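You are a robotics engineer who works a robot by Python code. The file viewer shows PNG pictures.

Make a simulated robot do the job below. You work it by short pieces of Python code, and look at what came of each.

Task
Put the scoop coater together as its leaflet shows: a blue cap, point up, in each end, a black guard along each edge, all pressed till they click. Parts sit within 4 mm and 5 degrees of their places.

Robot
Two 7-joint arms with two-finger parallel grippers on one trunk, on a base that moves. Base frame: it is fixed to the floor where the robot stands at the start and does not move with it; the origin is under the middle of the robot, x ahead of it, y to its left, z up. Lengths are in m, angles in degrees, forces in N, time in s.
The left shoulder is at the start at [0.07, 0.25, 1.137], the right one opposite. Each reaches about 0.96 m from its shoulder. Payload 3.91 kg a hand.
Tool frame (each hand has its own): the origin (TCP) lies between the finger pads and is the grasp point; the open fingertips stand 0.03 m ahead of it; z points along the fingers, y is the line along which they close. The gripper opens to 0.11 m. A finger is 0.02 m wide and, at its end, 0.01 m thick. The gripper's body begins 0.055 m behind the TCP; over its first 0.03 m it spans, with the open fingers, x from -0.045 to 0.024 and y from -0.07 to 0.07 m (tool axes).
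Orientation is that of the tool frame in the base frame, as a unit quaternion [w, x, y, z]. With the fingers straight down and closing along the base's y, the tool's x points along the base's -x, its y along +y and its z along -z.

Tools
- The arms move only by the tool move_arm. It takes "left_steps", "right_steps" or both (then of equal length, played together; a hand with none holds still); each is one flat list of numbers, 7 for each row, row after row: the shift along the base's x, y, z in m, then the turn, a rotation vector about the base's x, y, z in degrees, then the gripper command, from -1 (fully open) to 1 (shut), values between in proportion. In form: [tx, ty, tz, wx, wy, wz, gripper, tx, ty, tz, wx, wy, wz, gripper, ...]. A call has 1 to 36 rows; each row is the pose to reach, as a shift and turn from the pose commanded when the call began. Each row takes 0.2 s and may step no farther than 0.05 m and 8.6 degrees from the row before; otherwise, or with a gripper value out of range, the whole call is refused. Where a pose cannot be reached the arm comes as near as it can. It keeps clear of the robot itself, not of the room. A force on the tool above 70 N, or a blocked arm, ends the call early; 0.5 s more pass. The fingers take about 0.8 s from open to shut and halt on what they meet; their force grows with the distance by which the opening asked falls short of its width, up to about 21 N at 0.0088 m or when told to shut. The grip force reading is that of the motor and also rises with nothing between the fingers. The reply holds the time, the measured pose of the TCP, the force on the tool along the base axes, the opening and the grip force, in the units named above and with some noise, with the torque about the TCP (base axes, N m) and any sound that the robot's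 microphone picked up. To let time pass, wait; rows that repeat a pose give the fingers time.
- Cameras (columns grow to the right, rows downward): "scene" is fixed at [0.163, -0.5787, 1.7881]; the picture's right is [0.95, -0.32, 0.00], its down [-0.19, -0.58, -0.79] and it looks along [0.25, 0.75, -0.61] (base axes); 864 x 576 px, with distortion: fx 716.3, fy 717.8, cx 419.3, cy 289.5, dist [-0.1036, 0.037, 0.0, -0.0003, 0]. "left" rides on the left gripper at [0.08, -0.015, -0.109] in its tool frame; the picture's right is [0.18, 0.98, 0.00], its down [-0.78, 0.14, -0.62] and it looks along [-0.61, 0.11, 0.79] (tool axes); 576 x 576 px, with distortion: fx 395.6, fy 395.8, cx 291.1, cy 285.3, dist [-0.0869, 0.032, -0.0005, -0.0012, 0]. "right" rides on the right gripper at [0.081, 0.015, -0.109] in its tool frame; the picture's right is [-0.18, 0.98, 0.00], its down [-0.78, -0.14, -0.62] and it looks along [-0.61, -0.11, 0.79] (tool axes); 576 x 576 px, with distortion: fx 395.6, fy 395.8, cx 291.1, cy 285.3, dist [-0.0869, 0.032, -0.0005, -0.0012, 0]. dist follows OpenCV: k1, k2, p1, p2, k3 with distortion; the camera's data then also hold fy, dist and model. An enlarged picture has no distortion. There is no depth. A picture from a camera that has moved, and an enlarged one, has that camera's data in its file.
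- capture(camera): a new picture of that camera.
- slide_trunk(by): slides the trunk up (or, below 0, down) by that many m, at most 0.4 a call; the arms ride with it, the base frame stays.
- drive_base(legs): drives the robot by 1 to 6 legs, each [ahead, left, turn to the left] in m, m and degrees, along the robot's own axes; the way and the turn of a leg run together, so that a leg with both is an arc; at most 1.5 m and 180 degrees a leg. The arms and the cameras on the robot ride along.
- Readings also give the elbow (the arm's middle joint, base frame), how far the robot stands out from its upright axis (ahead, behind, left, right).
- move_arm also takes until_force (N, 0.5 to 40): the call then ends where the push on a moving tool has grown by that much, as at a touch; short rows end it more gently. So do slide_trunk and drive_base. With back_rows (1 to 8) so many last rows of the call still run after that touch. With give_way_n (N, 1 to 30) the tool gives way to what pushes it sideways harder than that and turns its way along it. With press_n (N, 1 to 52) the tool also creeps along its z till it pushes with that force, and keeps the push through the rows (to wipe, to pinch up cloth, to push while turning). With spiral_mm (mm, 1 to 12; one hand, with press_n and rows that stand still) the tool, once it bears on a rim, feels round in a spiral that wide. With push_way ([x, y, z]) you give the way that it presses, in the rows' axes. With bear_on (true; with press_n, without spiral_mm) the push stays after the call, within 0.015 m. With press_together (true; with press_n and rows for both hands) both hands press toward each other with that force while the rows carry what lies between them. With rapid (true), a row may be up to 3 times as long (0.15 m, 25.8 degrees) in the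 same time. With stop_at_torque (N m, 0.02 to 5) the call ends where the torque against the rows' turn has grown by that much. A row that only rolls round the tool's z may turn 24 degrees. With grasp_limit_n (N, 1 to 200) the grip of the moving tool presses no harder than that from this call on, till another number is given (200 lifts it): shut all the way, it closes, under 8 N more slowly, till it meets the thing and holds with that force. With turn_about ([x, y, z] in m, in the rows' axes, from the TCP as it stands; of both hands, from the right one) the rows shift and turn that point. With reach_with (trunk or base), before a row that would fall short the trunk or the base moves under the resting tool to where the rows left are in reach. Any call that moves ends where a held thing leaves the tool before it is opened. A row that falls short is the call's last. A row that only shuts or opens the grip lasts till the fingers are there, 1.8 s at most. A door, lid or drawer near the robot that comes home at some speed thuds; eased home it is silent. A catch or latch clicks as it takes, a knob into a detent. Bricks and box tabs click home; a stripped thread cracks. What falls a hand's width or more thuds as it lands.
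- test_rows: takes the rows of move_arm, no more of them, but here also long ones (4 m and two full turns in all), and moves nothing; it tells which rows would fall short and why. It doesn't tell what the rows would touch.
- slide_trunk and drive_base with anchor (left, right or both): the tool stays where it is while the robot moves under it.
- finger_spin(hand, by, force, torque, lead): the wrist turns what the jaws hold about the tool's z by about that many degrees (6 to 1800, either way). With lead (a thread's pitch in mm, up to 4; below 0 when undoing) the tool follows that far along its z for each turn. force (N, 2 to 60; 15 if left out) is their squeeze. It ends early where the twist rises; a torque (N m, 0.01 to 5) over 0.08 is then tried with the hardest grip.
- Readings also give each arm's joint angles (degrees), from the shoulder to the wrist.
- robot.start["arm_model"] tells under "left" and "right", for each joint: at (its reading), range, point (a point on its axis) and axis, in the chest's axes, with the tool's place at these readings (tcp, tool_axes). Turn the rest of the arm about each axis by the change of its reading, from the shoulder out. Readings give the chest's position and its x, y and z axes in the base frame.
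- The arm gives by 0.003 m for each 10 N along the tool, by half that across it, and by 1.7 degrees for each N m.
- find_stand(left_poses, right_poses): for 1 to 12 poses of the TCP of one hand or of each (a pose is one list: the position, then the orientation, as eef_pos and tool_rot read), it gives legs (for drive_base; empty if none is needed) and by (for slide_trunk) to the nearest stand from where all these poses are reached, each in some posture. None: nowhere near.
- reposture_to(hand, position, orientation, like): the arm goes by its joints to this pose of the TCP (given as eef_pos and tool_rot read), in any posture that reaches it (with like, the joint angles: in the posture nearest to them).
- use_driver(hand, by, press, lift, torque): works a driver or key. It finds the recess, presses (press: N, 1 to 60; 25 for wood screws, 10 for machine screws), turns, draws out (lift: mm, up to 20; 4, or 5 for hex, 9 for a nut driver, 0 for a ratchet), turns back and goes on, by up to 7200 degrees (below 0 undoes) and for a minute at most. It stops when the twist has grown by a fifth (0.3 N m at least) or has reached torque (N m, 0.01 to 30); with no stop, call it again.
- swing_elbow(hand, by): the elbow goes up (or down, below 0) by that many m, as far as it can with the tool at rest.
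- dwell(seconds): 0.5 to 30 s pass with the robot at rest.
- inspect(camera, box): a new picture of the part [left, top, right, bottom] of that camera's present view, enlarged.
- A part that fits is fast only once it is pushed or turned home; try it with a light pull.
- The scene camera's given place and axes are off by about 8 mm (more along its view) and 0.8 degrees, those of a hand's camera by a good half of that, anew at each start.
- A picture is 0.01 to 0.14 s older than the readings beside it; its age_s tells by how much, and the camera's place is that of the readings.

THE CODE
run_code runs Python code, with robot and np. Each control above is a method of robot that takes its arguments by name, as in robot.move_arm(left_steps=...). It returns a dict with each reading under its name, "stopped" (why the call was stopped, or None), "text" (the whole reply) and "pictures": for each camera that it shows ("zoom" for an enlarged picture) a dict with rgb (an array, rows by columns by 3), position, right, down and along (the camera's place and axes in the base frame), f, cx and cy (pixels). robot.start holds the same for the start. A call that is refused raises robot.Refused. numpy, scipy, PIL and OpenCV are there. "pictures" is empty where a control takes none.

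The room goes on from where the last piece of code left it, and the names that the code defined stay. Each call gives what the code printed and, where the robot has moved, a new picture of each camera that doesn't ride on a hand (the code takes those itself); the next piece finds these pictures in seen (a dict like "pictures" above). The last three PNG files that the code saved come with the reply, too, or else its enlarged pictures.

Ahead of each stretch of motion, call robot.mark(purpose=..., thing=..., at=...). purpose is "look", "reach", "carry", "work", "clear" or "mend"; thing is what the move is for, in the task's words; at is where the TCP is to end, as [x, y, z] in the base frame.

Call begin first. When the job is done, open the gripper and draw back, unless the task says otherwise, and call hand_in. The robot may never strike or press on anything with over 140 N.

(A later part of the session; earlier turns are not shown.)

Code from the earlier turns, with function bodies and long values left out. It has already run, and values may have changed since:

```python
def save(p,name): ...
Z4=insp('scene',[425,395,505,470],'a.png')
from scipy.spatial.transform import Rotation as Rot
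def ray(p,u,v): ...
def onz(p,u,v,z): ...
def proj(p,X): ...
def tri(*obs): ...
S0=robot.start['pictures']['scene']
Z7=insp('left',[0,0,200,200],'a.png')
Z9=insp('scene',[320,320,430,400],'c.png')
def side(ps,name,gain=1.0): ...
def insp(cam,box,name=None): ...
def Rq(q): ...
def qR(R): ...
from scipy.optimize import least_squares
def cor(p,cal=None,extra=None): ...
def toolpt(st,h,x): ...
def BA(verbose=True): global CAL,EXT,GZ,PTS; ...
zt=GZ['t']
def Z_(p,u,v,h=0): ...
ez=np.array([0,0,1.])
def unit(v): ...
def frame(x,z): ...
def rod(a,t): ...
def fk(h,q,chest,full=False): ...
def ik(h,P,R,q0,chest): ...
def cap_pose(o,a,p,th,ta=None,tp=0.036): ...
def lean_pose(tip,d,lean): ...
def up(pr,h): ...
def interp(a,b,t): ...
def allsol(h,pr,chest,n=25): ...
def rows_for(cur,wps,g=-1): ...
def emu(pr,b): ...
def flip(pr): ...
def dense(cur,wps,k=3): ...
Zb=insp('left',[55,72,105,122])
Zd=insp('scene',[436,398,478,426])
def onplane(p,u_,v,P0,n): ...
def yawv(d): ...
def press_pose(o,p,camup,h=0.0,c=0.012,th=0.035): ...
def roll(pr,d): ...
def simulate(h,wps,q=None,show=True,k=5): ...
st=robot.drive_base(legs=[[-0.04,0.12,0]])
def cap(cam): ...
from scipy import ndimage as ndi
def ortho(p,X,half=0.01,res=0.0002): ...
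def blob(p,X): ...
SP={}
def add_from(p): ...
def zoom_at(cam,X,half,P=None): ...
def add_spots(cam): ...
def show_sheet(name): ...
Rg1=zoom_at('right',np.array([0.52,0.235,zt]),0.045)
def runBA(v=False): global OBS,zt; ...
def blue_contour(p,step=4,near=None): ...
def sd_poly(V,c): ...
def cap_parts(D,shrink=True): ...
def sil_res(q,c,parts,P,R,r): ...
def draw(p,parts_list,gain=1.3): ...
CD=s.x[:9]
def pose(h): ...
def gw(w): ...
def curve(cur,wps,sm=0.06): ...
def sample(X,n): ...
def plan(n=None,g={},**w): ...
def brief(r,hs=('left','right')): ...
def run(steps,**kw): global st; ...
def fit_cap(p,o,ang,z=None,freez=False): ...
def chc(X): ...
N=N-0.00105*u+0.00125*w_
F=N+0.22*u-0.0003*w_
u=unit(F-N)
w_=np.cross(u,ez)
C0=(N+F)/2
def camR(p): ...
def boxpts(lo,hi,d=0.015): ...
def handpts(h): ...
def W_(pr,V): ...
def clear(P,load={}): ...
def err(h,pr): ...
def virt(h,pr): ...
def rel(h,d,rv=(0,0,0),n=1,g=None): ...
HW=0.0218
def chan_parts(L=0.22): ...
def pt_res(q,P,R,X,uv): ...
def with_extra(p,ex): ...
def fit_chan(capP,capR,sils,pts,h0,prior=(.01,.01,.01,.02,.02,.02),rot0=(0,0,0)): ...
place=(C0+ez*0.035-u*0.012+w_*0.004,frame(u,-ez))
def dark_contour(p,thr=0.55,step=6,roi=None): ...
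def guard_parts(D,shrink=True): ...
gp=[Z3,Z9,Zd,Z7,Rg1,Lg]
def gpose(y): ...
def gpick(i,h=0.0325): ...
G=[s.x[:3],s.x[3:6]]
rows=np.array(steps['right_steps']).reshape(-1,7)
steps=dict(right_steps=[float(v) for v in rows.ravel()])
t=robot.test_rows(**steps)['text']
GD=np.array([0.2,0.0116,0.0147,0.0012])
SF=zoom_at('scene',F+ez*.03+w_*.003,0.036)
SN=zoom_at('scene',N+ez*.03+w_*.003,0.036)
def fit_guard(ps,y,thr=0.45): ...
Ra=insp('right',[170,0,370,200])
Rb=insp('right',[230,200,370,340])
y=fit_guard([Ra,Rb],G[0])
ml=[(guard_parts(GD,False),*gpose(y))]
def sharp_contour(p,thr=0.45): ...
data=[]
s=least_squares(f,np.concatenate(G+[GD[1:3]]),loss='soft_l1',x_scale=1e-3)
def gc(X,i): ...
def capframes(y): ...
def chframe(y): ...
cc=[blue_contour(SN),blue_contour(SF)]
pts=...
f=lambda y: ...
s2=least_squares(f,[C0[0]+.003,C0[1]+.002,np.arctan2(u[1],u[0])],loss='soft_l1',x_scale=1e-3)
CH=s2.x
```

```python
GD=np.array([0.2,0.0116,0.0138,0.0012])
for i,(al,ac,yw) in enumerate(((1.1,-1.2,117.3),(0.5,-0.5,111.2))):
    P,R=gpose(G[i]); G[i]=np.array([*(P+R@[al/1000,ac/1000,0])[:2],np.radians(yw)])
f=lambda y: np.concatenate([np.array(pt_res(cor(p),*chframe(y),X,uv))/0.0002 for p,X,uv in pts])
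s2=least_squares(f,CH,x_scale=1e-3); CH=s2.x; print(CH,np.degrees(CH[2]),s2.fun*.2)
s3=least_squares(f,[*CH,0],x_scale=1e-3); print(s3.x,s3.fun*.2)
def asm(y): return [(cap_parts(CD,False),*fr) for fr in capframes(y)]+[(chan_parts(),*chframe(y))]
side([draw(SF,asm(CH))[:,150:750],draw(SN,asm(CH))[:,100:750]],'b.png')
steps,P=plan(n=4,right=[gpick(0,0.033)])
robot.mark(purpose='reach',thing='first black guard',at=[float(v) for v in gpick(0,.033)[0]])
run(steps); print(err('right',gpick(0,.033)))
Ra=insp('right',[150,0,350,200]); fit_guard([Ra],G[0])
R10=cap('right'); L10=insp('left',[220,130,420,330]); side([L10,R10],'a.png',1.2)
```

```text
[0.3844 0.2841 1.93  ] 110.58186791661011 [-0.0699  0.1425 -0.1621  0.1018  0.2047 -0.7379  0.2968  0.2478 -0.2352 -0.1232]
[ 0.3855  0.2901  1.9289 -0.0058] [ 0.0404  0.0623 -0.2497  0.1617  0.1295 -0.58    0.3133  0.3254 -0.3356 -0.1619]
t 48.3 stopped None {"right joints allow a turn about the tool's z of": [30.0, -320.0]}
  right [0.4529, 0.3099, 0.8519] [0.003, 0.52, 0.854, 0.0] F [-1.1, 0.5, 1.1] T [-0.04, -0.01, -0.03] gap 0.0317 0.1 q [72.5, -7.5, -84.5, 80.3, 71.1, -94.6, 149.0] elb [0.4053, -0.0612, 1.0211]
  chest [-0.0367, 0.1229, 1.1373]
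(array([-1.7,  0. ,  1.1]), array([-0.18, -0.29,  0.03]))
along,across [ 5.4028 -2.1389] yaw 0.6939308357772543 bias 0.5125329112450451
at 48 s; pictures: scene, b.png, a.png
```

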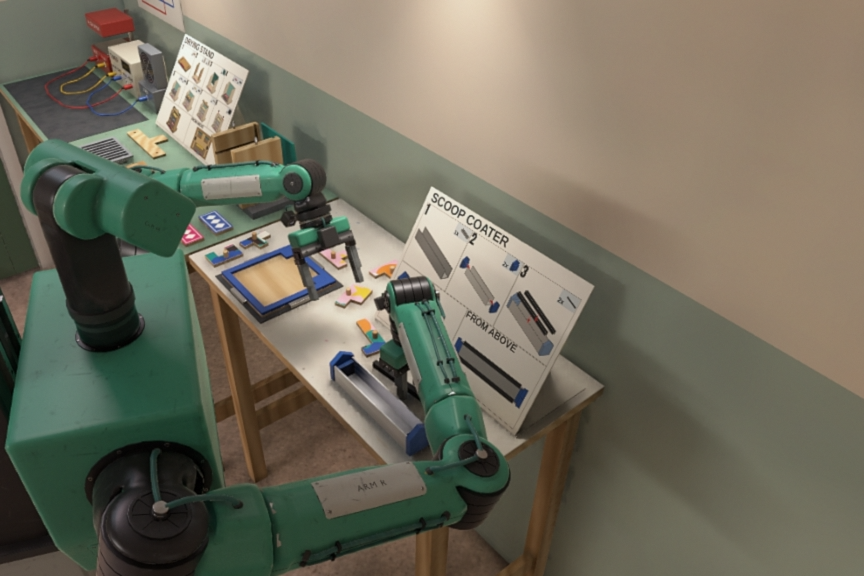

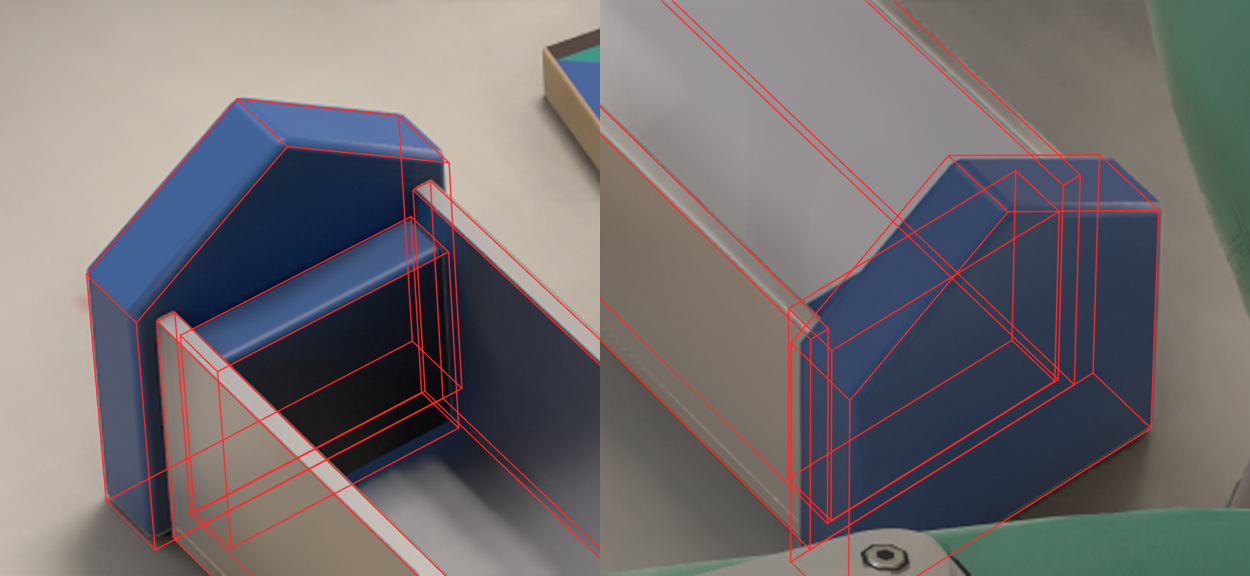

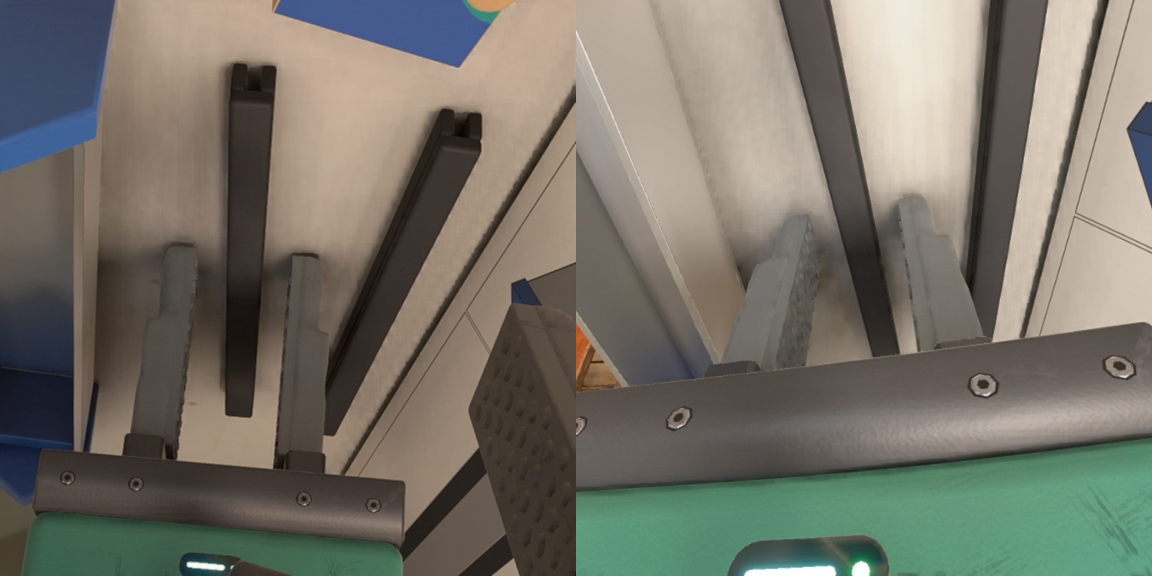

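```python
robot.mark(purpose='reach',thing='first black guard',at=[float(v) for v in gpick(0,.033)[0]])
Pa=pose('right')[0]
run(rel('right',[0.0015,0.0003,-0.0012],g=1.)); print(err('right',gpick(0,.033)))
Pg=(Pa+[0.0015,0.0003,-0.0012]+pose('right')[0])/2
off=gc(Pg,0)/1000; print('TCP in guard frame',off)
CH=np.array([0.3848,0.2839,np.radians(110.7)]); uc=yawv(110.7); wc=np.cross(uc,ez); Cc=np.array([*CH[:2],zt])
def gput(s_,off,h): return Cc+wc*s_*0.0204+uc*off[0]+ez*(0.04+off[2]+h),frame(uc,-ez)
if 0.008<st['right_finger_gap']<0.014:
    tg=gput(1,off,0.005)
    steps,P=plan(n=7,right=[up(pose('right'),.064),up(tg,.018),tg])
    for p in P['right']: print(np.round([(p[0]-tg[0])@wc*1000,(p[0][2]-zt-off[2])*1000],1))
    t=robot.test_rows(**steps)['text']; print(t)
    if t.startswith('every'):
        robot.mark(purpose='carry',thing='first black guard',at=[float(v) for v in tg[0]])
        run(steps); print(err('right',tg))
        R11=cap('right'); L11=insp('left',[160,150,320,310]); side([L11,R11],'a.png',1.3)
        Sx=zoom_at('scene',Cc+ez*.03,0.11); side([Sx],'b.png',1.3)
```

```text
t 48.9 stopped None {"right joints allow a turn about the tool's z of": [40.0, -320.0]}
  right [0.4551, 0.3101, 0.8508] [0.003, 0.521, 0.854, -0.002] F [-1.3, 0.1, 0.6] T [-0.03, 0.0, 0.02] gap 0.0115 20.6 q [72.5, -7.5, -84.5, 80.0, 71.1, -94.6, 148.7] elb [0.4053, -0.0612, 1.0211]
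  chest [-0.0368, 0.1229, 1.1373]
(array([ 0.5,  0.2, -0. ]), array([-0.37, -0.17, -0.07]))
TCP in guard frame [ 0.0002 -0.0003  0.0329]
[54.6  6.9]
[54.6 27.4]
[54.1 54.2]
[36.6 63.7]
[ 9.8 62.7]
[ 0.3 51.5]
[ 0. 45.]
every row is in reach
t 50.8 stopped None {"right joints allow a turn about the tool's z of": [10.0, -330.0]}
  right [0.4024, 0.2928, 0.895] [0.0, 0.566, 0.825, 0.0] F [-0.4, -0.6, 0.2] T [0.0, 0.01, -0.02] gap 0.0114 21.1 q [73.7, -4.9, -81.7, 92.6, 73.7, -100.0, 163.8] elb [0.4111, -0.0769, 1.0271]
  chest [-0.0368, 0.1228, 1.1366]
(array([-1.4,  1.5, -0.7]), array([0. , 0. , 0.4]))
at 51 s; pictures: scene, a.png, b.png
```

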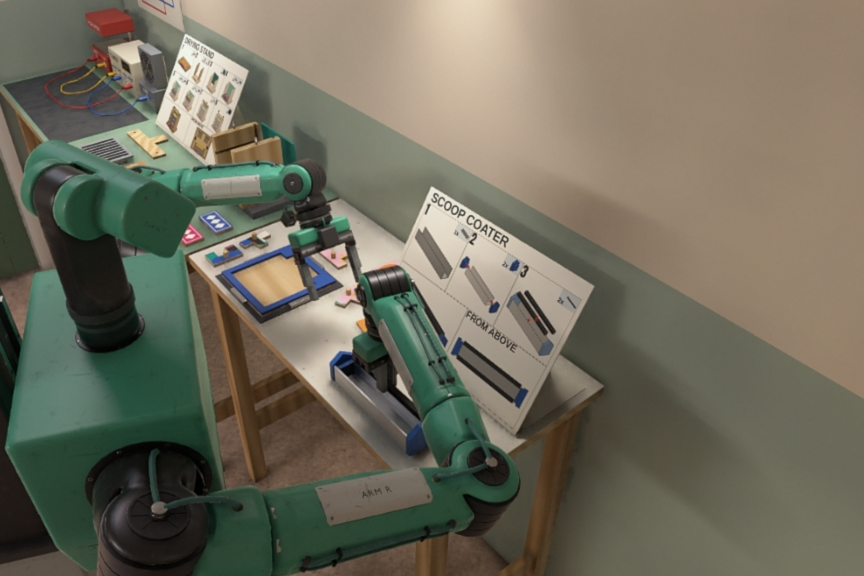

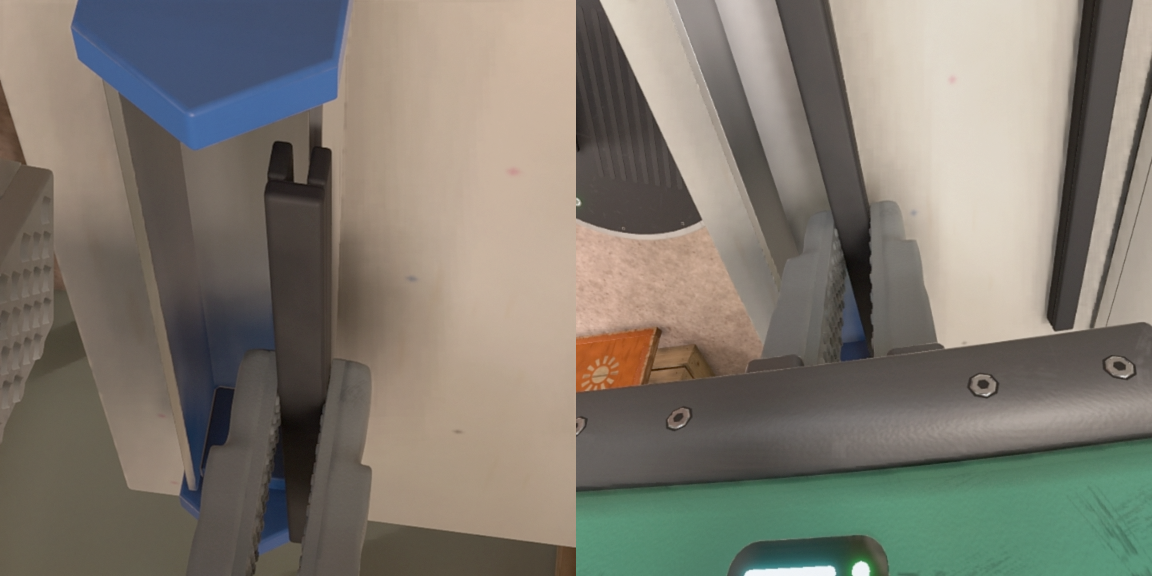

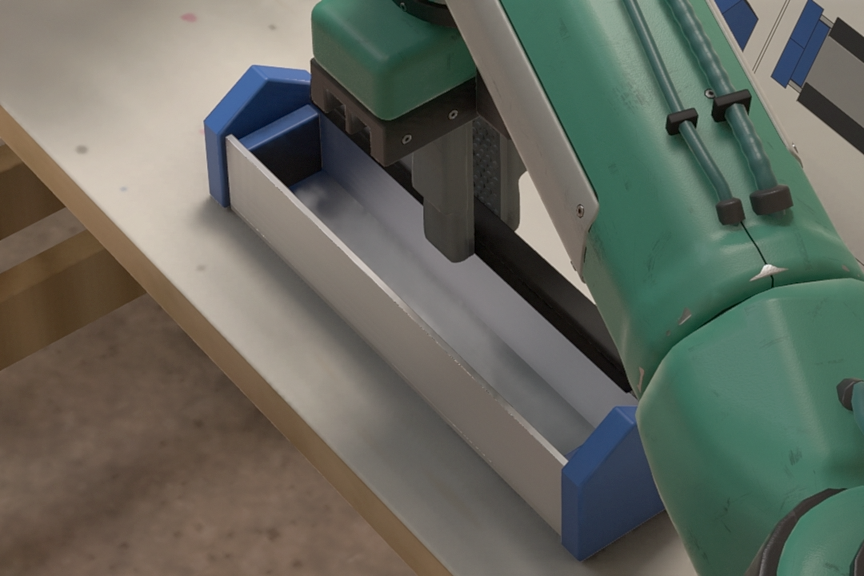

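```python
La=insp('left',[215,160,275,220]); Lb=insp('left',[200,250,265,315]); side([La,Lb],'a.png',1.6)
Ra=insp('right',[70,0,300,230]); Rb=insp('right',[170,190,330,350]); side([Ra,Rb],'b.png',1.5)
SN2=zoom_at('scene',Cc-uc*.1+ez*.04,0.036); side([SN2],'c.png',1.8)
```

```text
at 51 s; pictures: a.png, b.png, c.png
```

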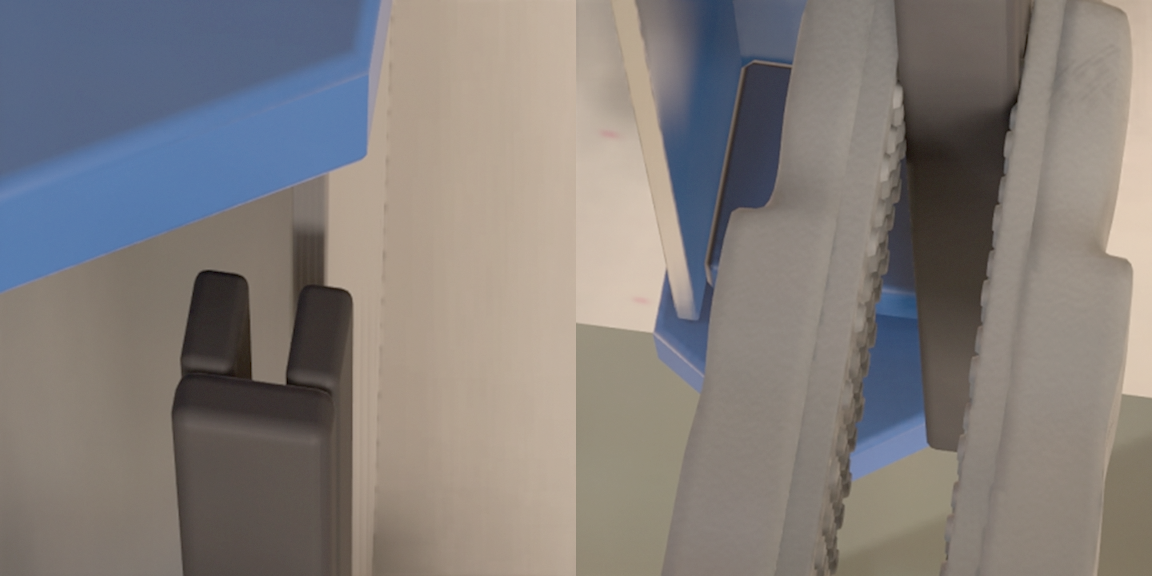

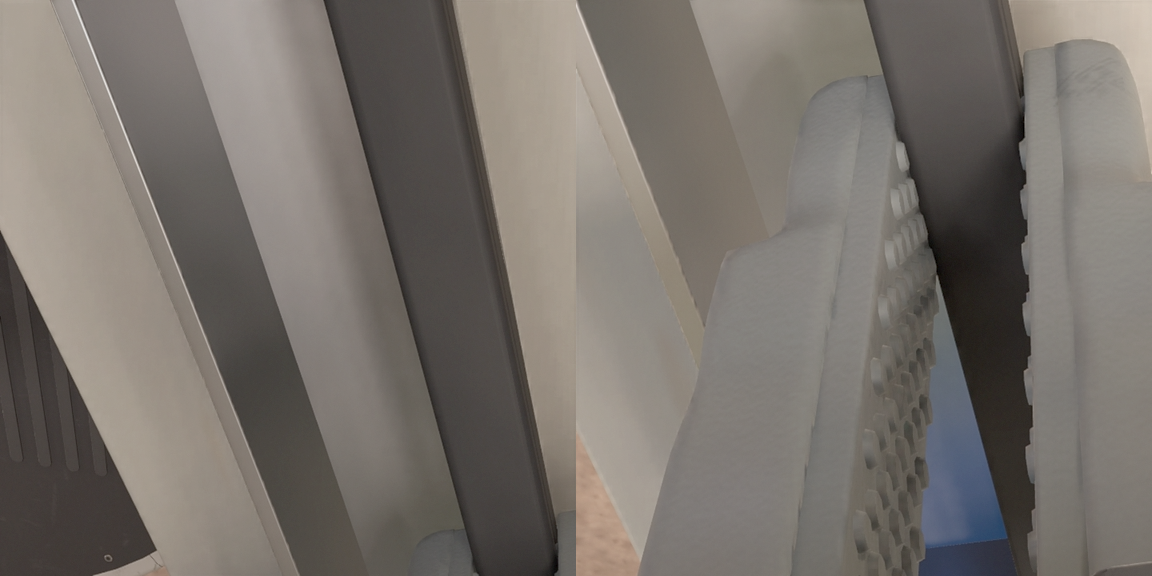

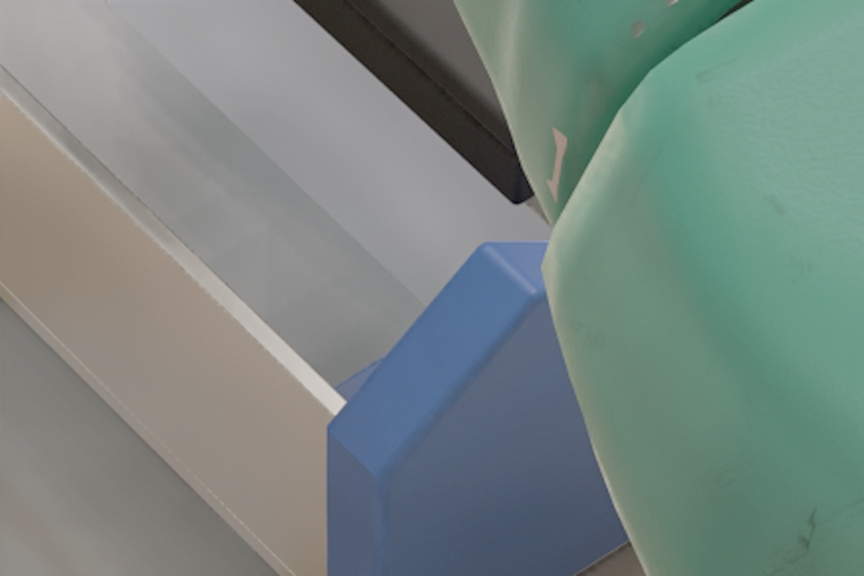

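```python
base_pts=[(SF,(.04,-HW,.22),(307,320)),(SF,(.04,HW,.22),(581,180)),(SF,(.04,-HW,None),(569,575))]
def fit_on(side_,pts,gs,h0,along0=0,sils=()):
    def gp(x):
        R=rod(ez,x[8]); c=np.array([x[6],x[7],zt])
        return c+R@np.array([x[0],-side_*0.0204-x[1],0.04+x[2]]),R@Rot.from_rotvec(x[3:6]).as_matrix()
    Qf=lambda x:(lambda p: cor(p,extra={'left':x[9:15],'right':x[15:21],'scene':np.zeros(6)}[p['cam']]))
    x0=np.zeros(21); x0[0]=along0; x0[2]=h0; x0[6:9]=CH
    def f(x):
        Q=Qf(x); r=[(x-x0)/np.array([.0015,.005,.001,.01,.01,.02,.01,.01,.05]+([.001]*3+[.004]*3)*2)]
        for p,X,uv in pts: r.append(np.array(pt_res(Q(p),*chframe(x[6:9]),X,uv))/0.0002)
        for p,c in gs: r.append(sil_res2(Q(p),np.array(c,float),*gp(x))/0.0002)
        return np.concatenate(r)
    s=least_squares(f,x0,loss='soft_l1',x_scale=1e-3); sd=np.sqrt(np.diag(np.linalg.inv(s.jac.T@s.jac))); x=s.x
    print('along,w,h',np.round(x[:3]*1000,2),'roll,pitch,yaw',np.round(np.degrees(x[3:6]),2),'sd',np.round(sd[:3]*1000,2),np.round(np.degrees(sd[3:6]),2),'CH',x[6:8],np.degrees(x[8])); print(x[9:]); print(np.round(s.fun[21:]*.2,2))
    return x,gp(x)
_sph=np.array([unit(v) for v in boxpts([-1,-1,-1],[1,1,1],0.5) if np.abs(v).max()>.99])
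def sil_res2(q,c,P,R):
    V=(guard_parts(GD)[0][:,None]+_sph*GD[3]).reshape(-1,3); d=(P-q['position'])@q['along']
    return sd_poly(proj(q,V@R.T+P),c)*d/q['f']
WI=HW-.0028
pts=base_pts+[(La,(.04,WI,None),(293,215)),(La,(.04,HW,None),(327,180)),(La,(.04,HW,None),(326,280)),(La,(0,HW,None),(388,150)),(La,(0,HW,None),(374,560)),
 (Lb,(.04,-HW,None),(36,0)),(Lb,(.04,-HW,0),(102,317)),(Lb,(.04,-WI,0),(123,320)),(L11,(.04,-HW,None),(105,85)),(L11,(.04,-WI,None),(119,95)),
 (Ra,(.04,-HW,None),(55,0)),(Ra,(.04,-HW,None),(279,575)),(Ra,(.04,-WI,None),(76,0)),(Ra,(.04,-WI,None),(295,575)),(Ra,(.003,-WI,None),(175,0)),(Ra,(.003,-WI,None),(366,575)),(Rb,(.04,-HW,None),(121,365)),(Rb,(.04,-WI,None),(128,328)),
 (SN2,(.04,-HW,None),(0,89)),(SN2,(.04,-HW,None),(334,417)),(SN2,(0,-HW,None),(0,297)),(SN2,(0,-HW,None),(281,575)),(SN2,(.04,WI,None),(548,226))]
gs=[(La,[(172,415),(183,575),(220,271),(328,287),(353,310),(351,575),(190,305)]),(Lb,[(332,160),(350,435),(369,450)]),(Ra,[(324,0),(470,550)]),(Rb,[(290,0),(439,560)]),(SN2,[(293,0),(500,192),(515,204),(528,199)])]
x,gpz=fit_on(1,pts,gs,0.0043,0.0019)
ml=asm(x[6:9])+[(guard_parts(GD,False),*gpz)]
side([draw(with_extra(La,x[9:15]),ml),draw(with_extra(Lb,x[9:15]),ml),draw(SN2,ml)[:,250:650]],'a.png')
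```

```text
along,w,h [ 0.29 -0.73  4.92] roll,pitch,yaw [-0.28 -0.41  0.62] sd [0.29 0.14 0.29] [0.55 0.17 0.08] CH [0.3846 0.2842] 110.57172513416234
[ 0.0004 -0.0003  0.0005  0.0012 -0.0004 -0.0036 -0.0013  0.0004 -0.0003  0.0009  0.0001 -0.0003]
[ 0.06  0.01 -0.03 -0.03  0.03  0.1  -0.15 -0.14  0.06  0.11  0.04  0.03  0.03 -0.02 -0.    0.13 -0.2   0.43 -0.41  0.07 -0.56  0.03 -0.35  0.3
  0.13  0.17 -0.01 -0.19  0.02  0.01  0.02  0.12  0.   -0.03  0.3   0.16  0.23 -0.08  0.2   0.03  0.08  0.15 -0.19 -0.18 -0.03  0.03  0.02  0.01]
at 51 s; pictures: a.png
```

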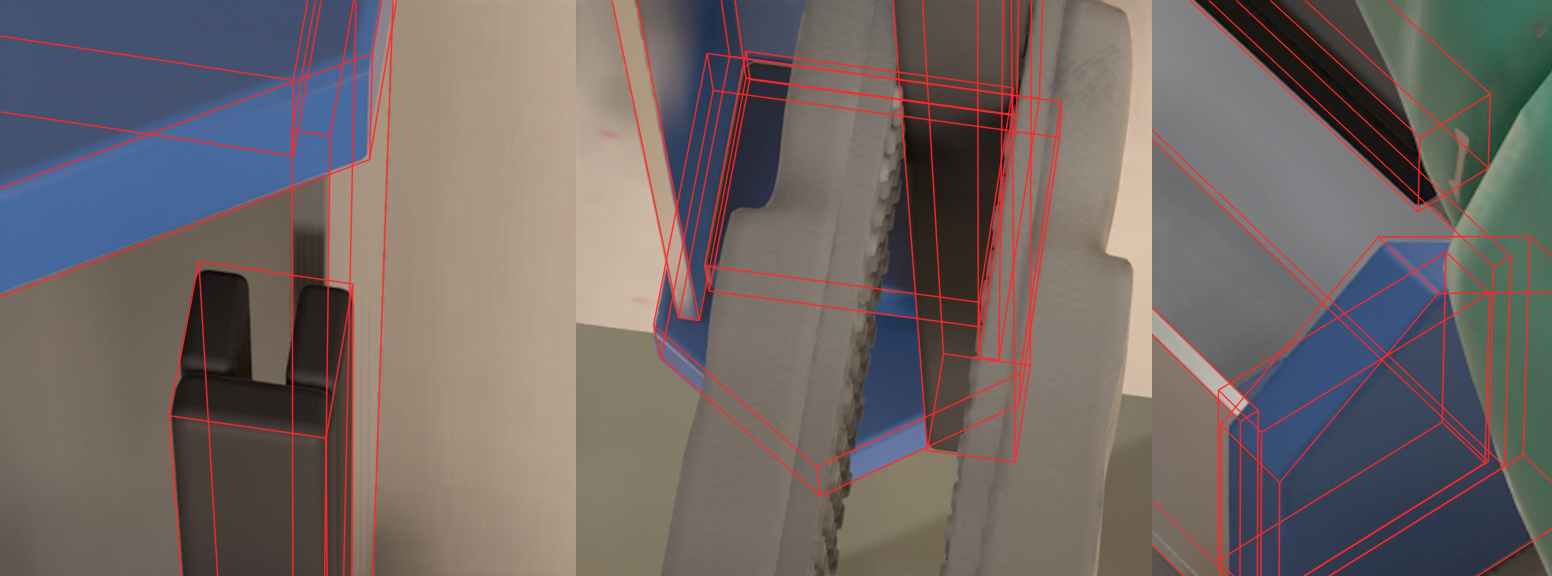

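```python
CH=x[6:9].copy(); Rc=rod(ez,CH[2]); uc=Rc[:,0]; wc=np.cross(uc,ez); Cc=np.array([*CH[:2],zt])
d=-0.0003*uc+0.00073*wc-ez*0.0033; rv=Rc@np.array([0,0.35,-0.62]); P0=pose('right')
robot.mark(purpose='carry',thing='first black guard',at=[float(v) for v in P0[0]+d])
run(rel('right',d,rv,n=2)); print(err('right',P0))
La=insp('left',[215,160,275,220]); Lb=insp('left',[200,250,265,315]); side([La,Lb],'a.png',1.6)
Ra=insp('right',[70,0,300,230]); Rb=insp('right',[170,190,330,350]); side([Ra,Rb],'b.png',1.5)
SN2=zoom_at('scene',Cc-uc*.1+ez*.04,0.036); side([SN2],'c.png',1.8)
```

```text
t 51.6 stopped None {"right joints allow a turn about the tool's z of": [10.0, -330.0]}
  right [0.4035, 0.2906, 0.8927] [0.005, 0.573, 0.82, -0.001] F [-0.8, 0.0, 0.9] T [0.0, 0.0, 0.02] gap 0.0114 21.1 q [73.5, -4.9, -81.9, 92.5, 73.3, -100.0, 164.7] elb [0.4104, -0.0769, 1.025]
  chest [-0.0368, 0.1228, 1.1366]
(array([ 1.1, -2.2, -2.3]), array([-0.42, -0.41, -0.99]))
at 52 s; pictures: scene, a.png, b.png, c.png
```

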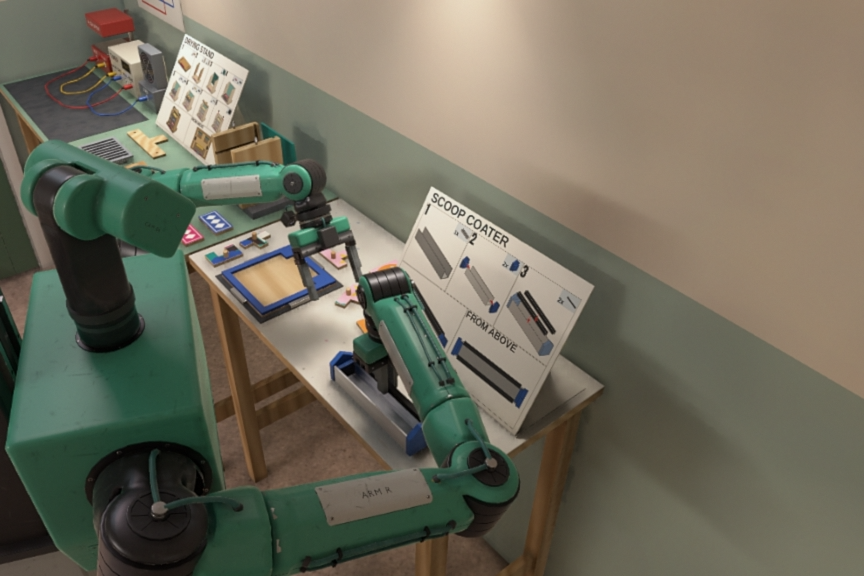

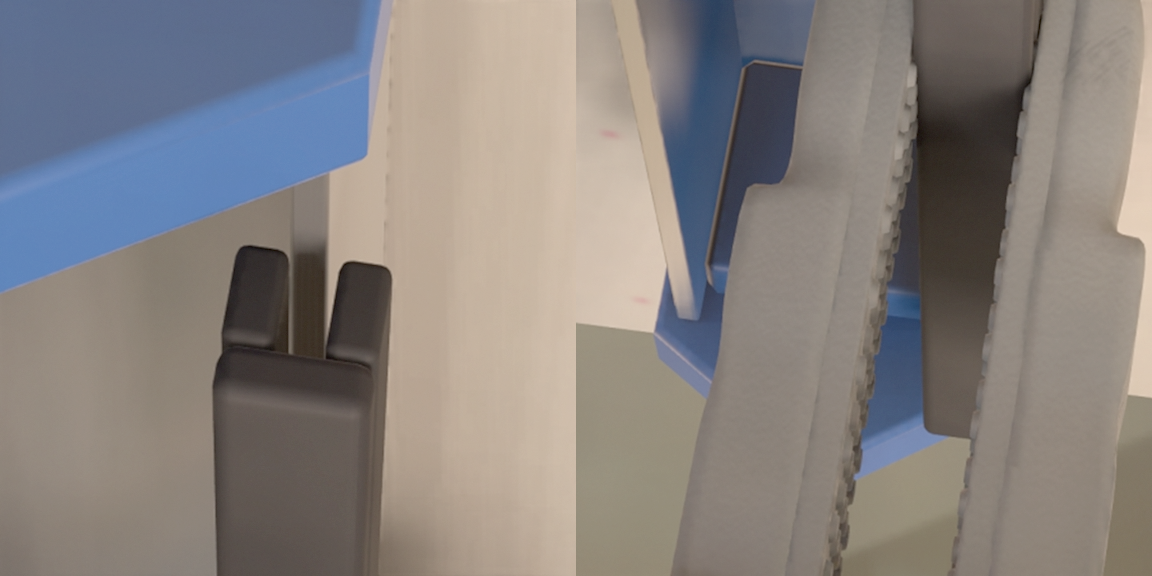

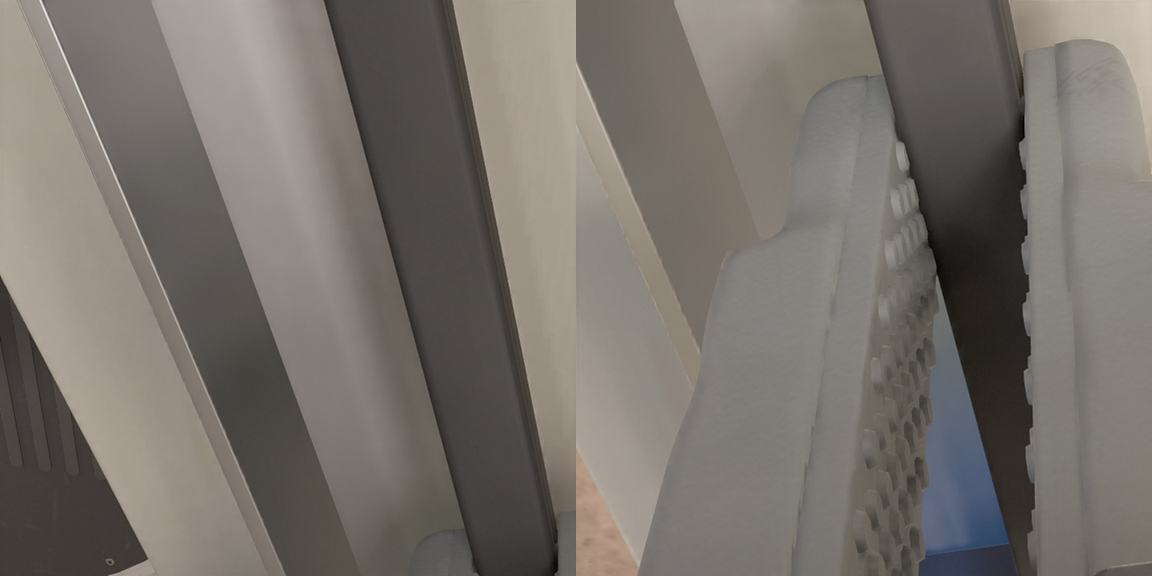

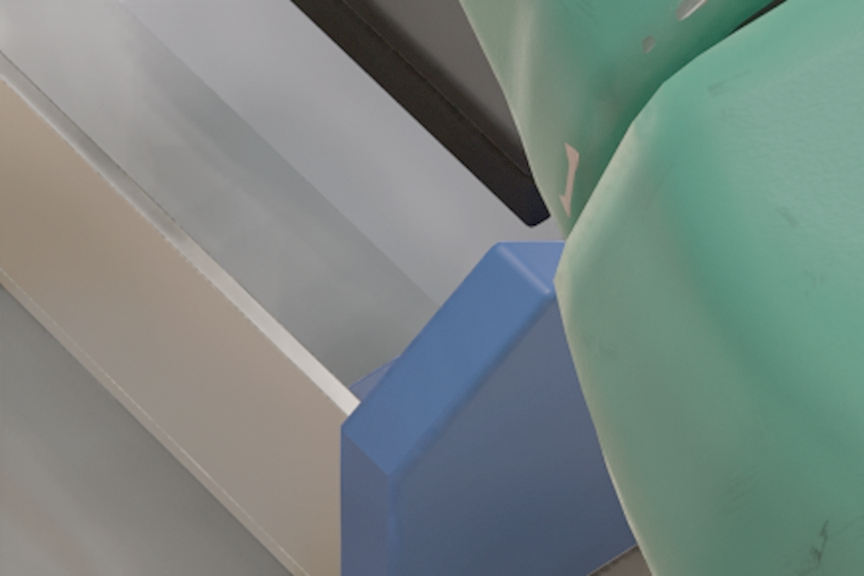

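```python
pts=base_pts+[(La,(.04,WI,None),(294,215)),(La,(.04,HW,None),(328,180)),(La,(.04,HW,None),(326,280)),(La,(0,HW,None),(389,150)),
 (Lb,(.04,-HW,None),(36,0)),(Lb,(.04,-HW,0),(102,317)),(Lb,(.04,-WI,0),(124,320)),
 (Ra,(.04,-HW,None),(20,0)),(Ra,(.04,-HW,None),(268,575)),(Ra,(.04,-WI,None),(42,0)),(Ra,(.04,-WI,None),(284,575)),(Ra,(.003,-WI,None),(153,0)),(Ra,(.003,-WI,None),(360,575)),(Rb,(.04,-HW,None),(116,390)),(Rb,(.04,-WI,None),(124,352)),
 (SN2,(.04,-HW,None),(0,76)),(SN2,(.04,-HW,None),(348,417)),(SN2,(0,-HW,None),(0,283)),(SN2,(0,-HW,None),(295,575))]
gs=[(La,[(214,385),(217,575),(260,246),(365,262),(391,285),(379,575),(230,280)]),(Lb,[(342,150),(348,420),(370,436)]),(Ra,[(324,0),(470,550)]),(Rb,[(290,0),(439,560)]),(SN2,[(289,0),(515,212),(531,226),(546,219)])]
x,gpz=fit_on(1,pts,gs,0.002,-0.0005)
```

```text
along,w,h [-1.09  0.1   1.85] roll,pitch,yaw [-0.24 -0.01 -0.32] sd [0.29 0.14 0.29] [0.54 0.17 0.08] CH [0.3846 0.2842] 110.57629992958282
[ 0.0002 -0.0003  0.0003  0.0012 -0.0001 -0.0033 -0.0005 -0.0003  0.0005  0.0017 -0.     -0.0021]
[ 0.06  0.01 -0.04 -0.02  0.03  0.13 -0.12 -0.17  0.13  0.    0.06  0.03 -0.12 -0.01  0.17 -0.04 -0.15 -0.25  0.23 -0.08 -0.04  0.07  0.14  0.01
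 -0.16  0.04 -0.03  0.16 -0.03 -0.    0.2   0.37  0.31  0.02  0.12  0.02  0.03  0.15 -0.2  -0.16  0.15 -0.11  0.03 -0.  ]
at 52 s; pictures: none, as the robot has not moved
```

```python
d=0.0006*uc-0.0001*wc; P0=pose('right'); rows=[]
for dz in(-0.001,-0.004,-0.007,-0.010,-0.013): rows+=[d[0],d[1],dz,0,0,0.2,1.]
robot.mark(purpose='work',thing='first black guard onto the edge of the channel',at=[float(v) for v in P0[0]+d-ez*0.012])
run(dict(right_steps=[float(v) for v in rows]),until_force=10); print(err('right',P0))
La=insp('left',[215,160,275,220]); Lb=insp('left',[200,250,265,315]); side([La,Lb],'a.png',1.6)
SN2=zoom_at('scene',Cc-uc*.1+ez*.04,0.036); side([SN2],'c.png',1.8)
```

```text
t 52.8 stopped None {"right joints allow a turn about the tool's z of": [10.0, -330.0], 'heard': 'snap'}
  right [0.4045, 0.2924, 0.8819] [0.003, 0.572, 0.82, -0.002] F [-0.4, -2.6, 5.5] T [-0.09, 0.0, 0.01] gap 0.0114 21.3 q [73.1, -4.8, -83.2, 91.9, 73.0, -98.6, 164.3] elb [0.4079, -0.0756, 1.0238]
  chest [-0.0376, 0.1225, 1.1382]
(array([  1. ,   1.8, -10.8]), array([0.04, 0.25, 0.09]))
at 53 s; pictures: scene, a.png, c.png
```

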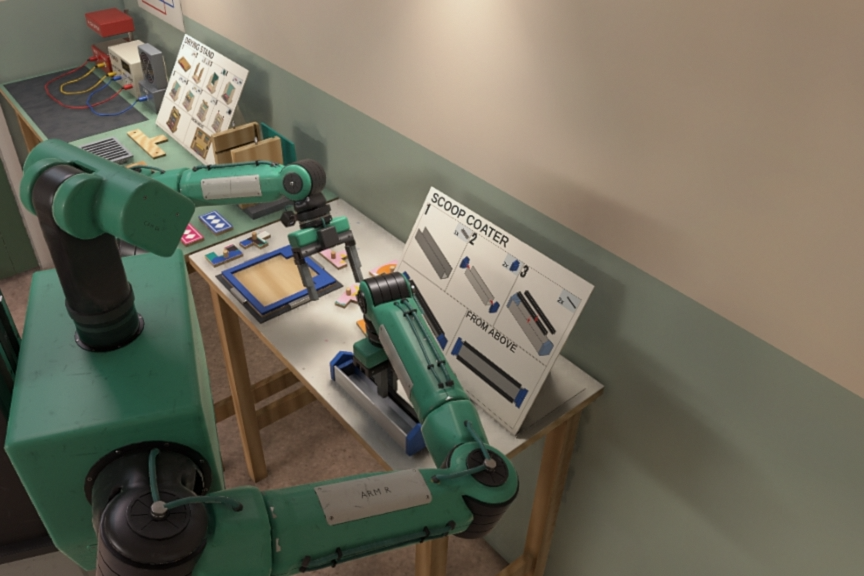

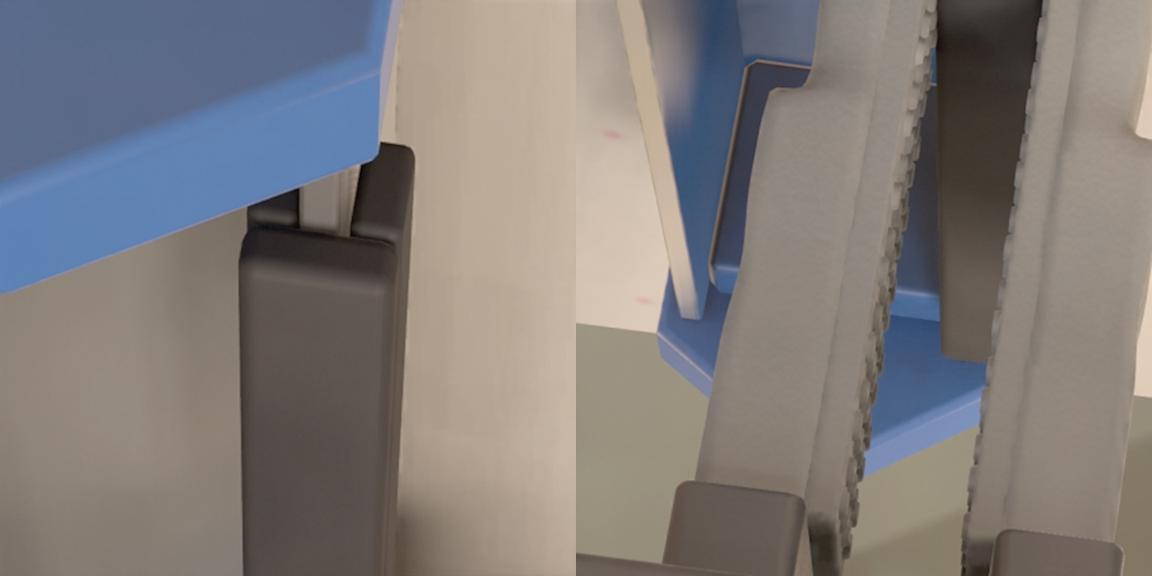

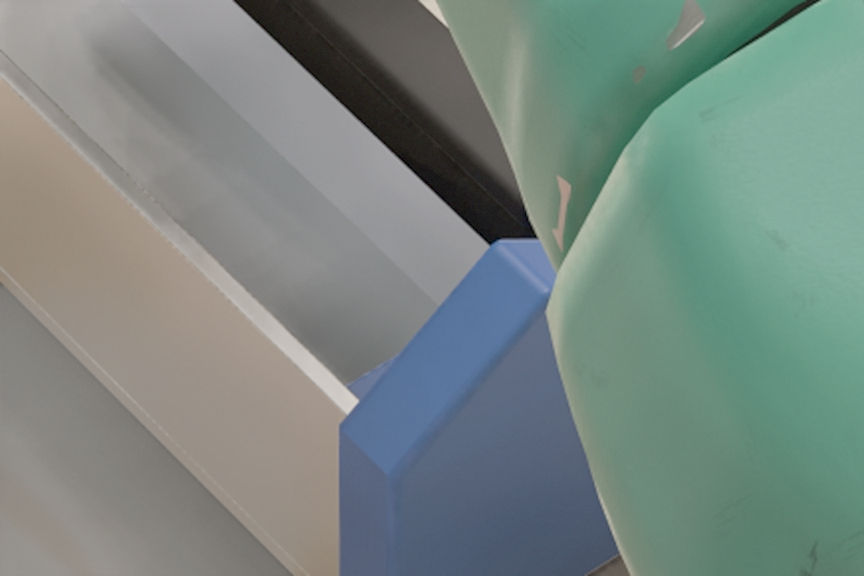

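```python
P0=pose('right')
robot.mark(purpose='work',thing='first black guard: press home and try with a light pull',at=[float(v) for v in P0[0]+ez*0.002])
rows=[]
for dz in(-0.0015,-0.003,0.001,0.0045): rows+=[0,0,dz,0,0,0,1.]
run(dict(right_steps=[float(v) for v in rows])); print(err('right',P0))
La2=insp('left',[215,160,275,220]); side([La,La2],'a.png',1.6)
SN3=zoom_at('scene',Cc-uc*.1+ez*.04,0.036); side([SN2['rgb'][:,100:700],SN3['rgb'][:,100:700]],'c.png',1.8)
```

```text
t 53.9 stopped None {"right joints allow a turn about the tool's z of": [10.0, -330.0]}
  right [0.4055, 0.2914, 0.8824] [0.003, 0.573, 0.819, -0.001] F [0.2, -0.1, -3.5] T [-0.02, -0.07, 0.04] gap 0.0114 20.6 q [73.1, -4.8, -83.0, 91.9, 72.9, -98.8, 164.3] elb [0.4092, -0.0777, 1.0274]
  chest [-0.036, 0.1219, 1.1373]
(array([ 1. , -1. ,  0.5]), array([ 0.09, -0.07, -0.16]))
at 54 s; pictures: scene, a.png, c.png
```

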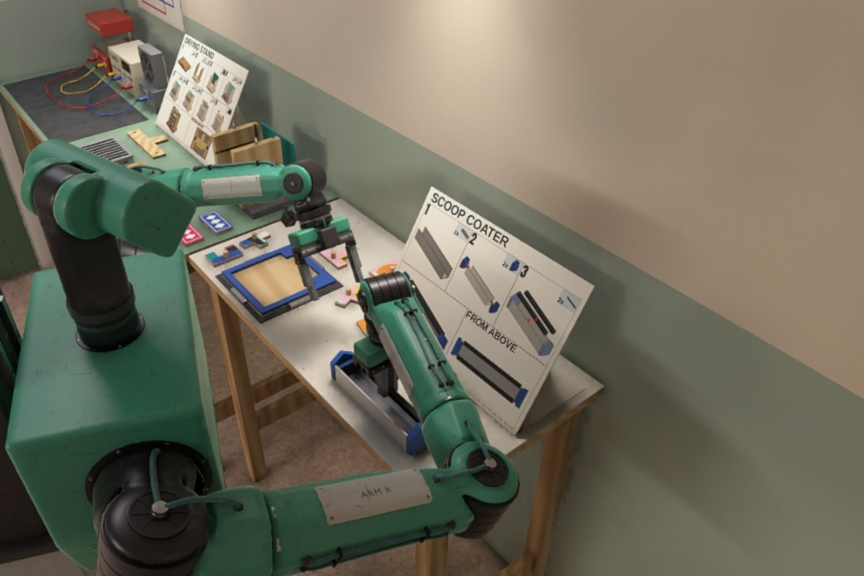

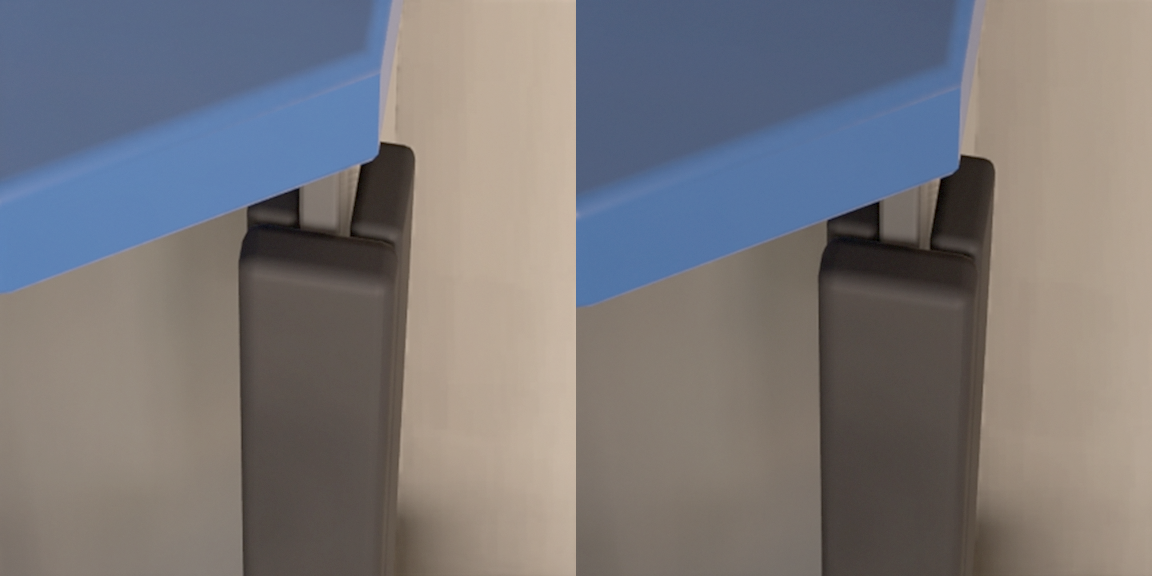

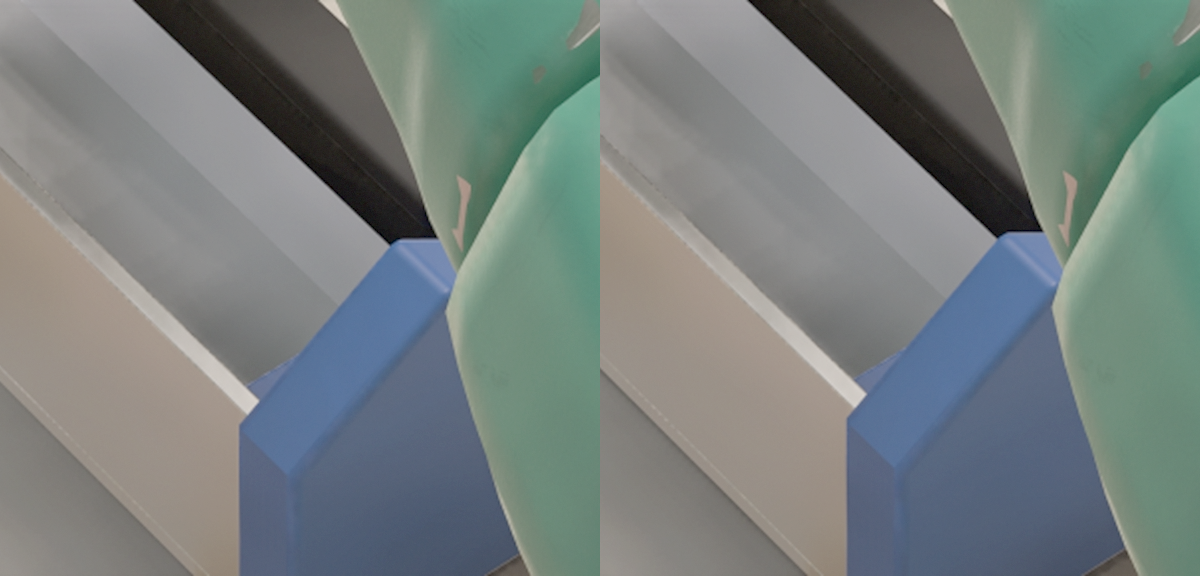

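```python
robot.mark(purpose='clear',thing='first black guard',at=[float(v) for v in pose('right')[0]+ez*0.025])
run(rel('right',[0,0,-0.0022])); run(rel('right',[0,0,0],g=gw(0.027)))
Pr,Rr=np.array([0.4529,0.3099,0.8519]),Rq([0.003,0.52,0.854,0.0])
for v in((38,450),(404,482),(33,510),(404,545),(28,540),(408,570)):
    print(np.round(Rr.T@(onplane(cor(L10),*v,Pr+Rr[:,0]*0.022,Rr[:,0])-Pr)*1000,1))
LA=PTS['lf1']; e_=unit(PTS['lf2']-LA); o,dd=ray(cor(S0),431,186); T=o+dd*((PTS['lf2']-o)@e_)/(dd@e_); LN=unit(np.cross(e_,T-LA)); LN*=np.sign(LN[2])
pr=gpick(1,0.033)
for X in([0,.055,-.055],[0,.06,-.055],[0,.07,-.055],[0,.0235,.03],[0,.03,.01],[.024,.058,-.055],[-.024,.058,-.055]): print(X,round((W_(pr,np.array(X))-LA)@LN*1000,1))
```

```text
t 54.3 stopped None {"right joints allow a turn about the tool's z of": [10.0, -330.0]}
  right [0.4054, 0.2917, 0.8818] [0.003, 0.573, 0.819, -0.001] F [0.0, -0.1, -0.7] T [0.04, -0.03, 0.0] gap 0.0114 20.7 q [73.0, -4.8, -83.1, 91.9, 72.9, -98.7, 164.2] elb [0.4115, -0.0779, 1.0211]
  chest [-0.0362, 0.1217, 1.1375]
t 54.9 stopped None {"right joints allow a turn about the tool's z of": [10.0, -330.0]}
  right [0.405, 0.292, 0.8819] [0.001, 0.573, 0.82, -0.001] F [0.8, 1.1, 0.4] T [-0.02, 0.01, 0.02] gap 0.0276 0.1 q [73.0, -4.9, -83.1, 91.8, 72.9, -98.7, 164.2] elb [0.4083, -0.0774, 1.0248]
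  chest [-0.0364, 0.1217, 1.1375]
[ 22.  -56.  -53.8]
[ 22.   55.3 -53.8]
[ 22.  -54.4 -73.2]
[ 22.   55.8 -73.7]
[ 22.  -54.4 -82.7]
[ 22.   57.2 -81.3]
[0, 0.055, -0.055] 17.5
[0, 0.06, -0.055] 13.1
[0, 0.07, -0.055] 4.4
[0, 0.0235, 0.03] 2.9
[0, 0.03, 0.01] 7.2
[0.024, 0.058, -0.055] 15.0
[-0.024, 0.058, -0.055] 14.7
at 55 s; pictures: scene
```

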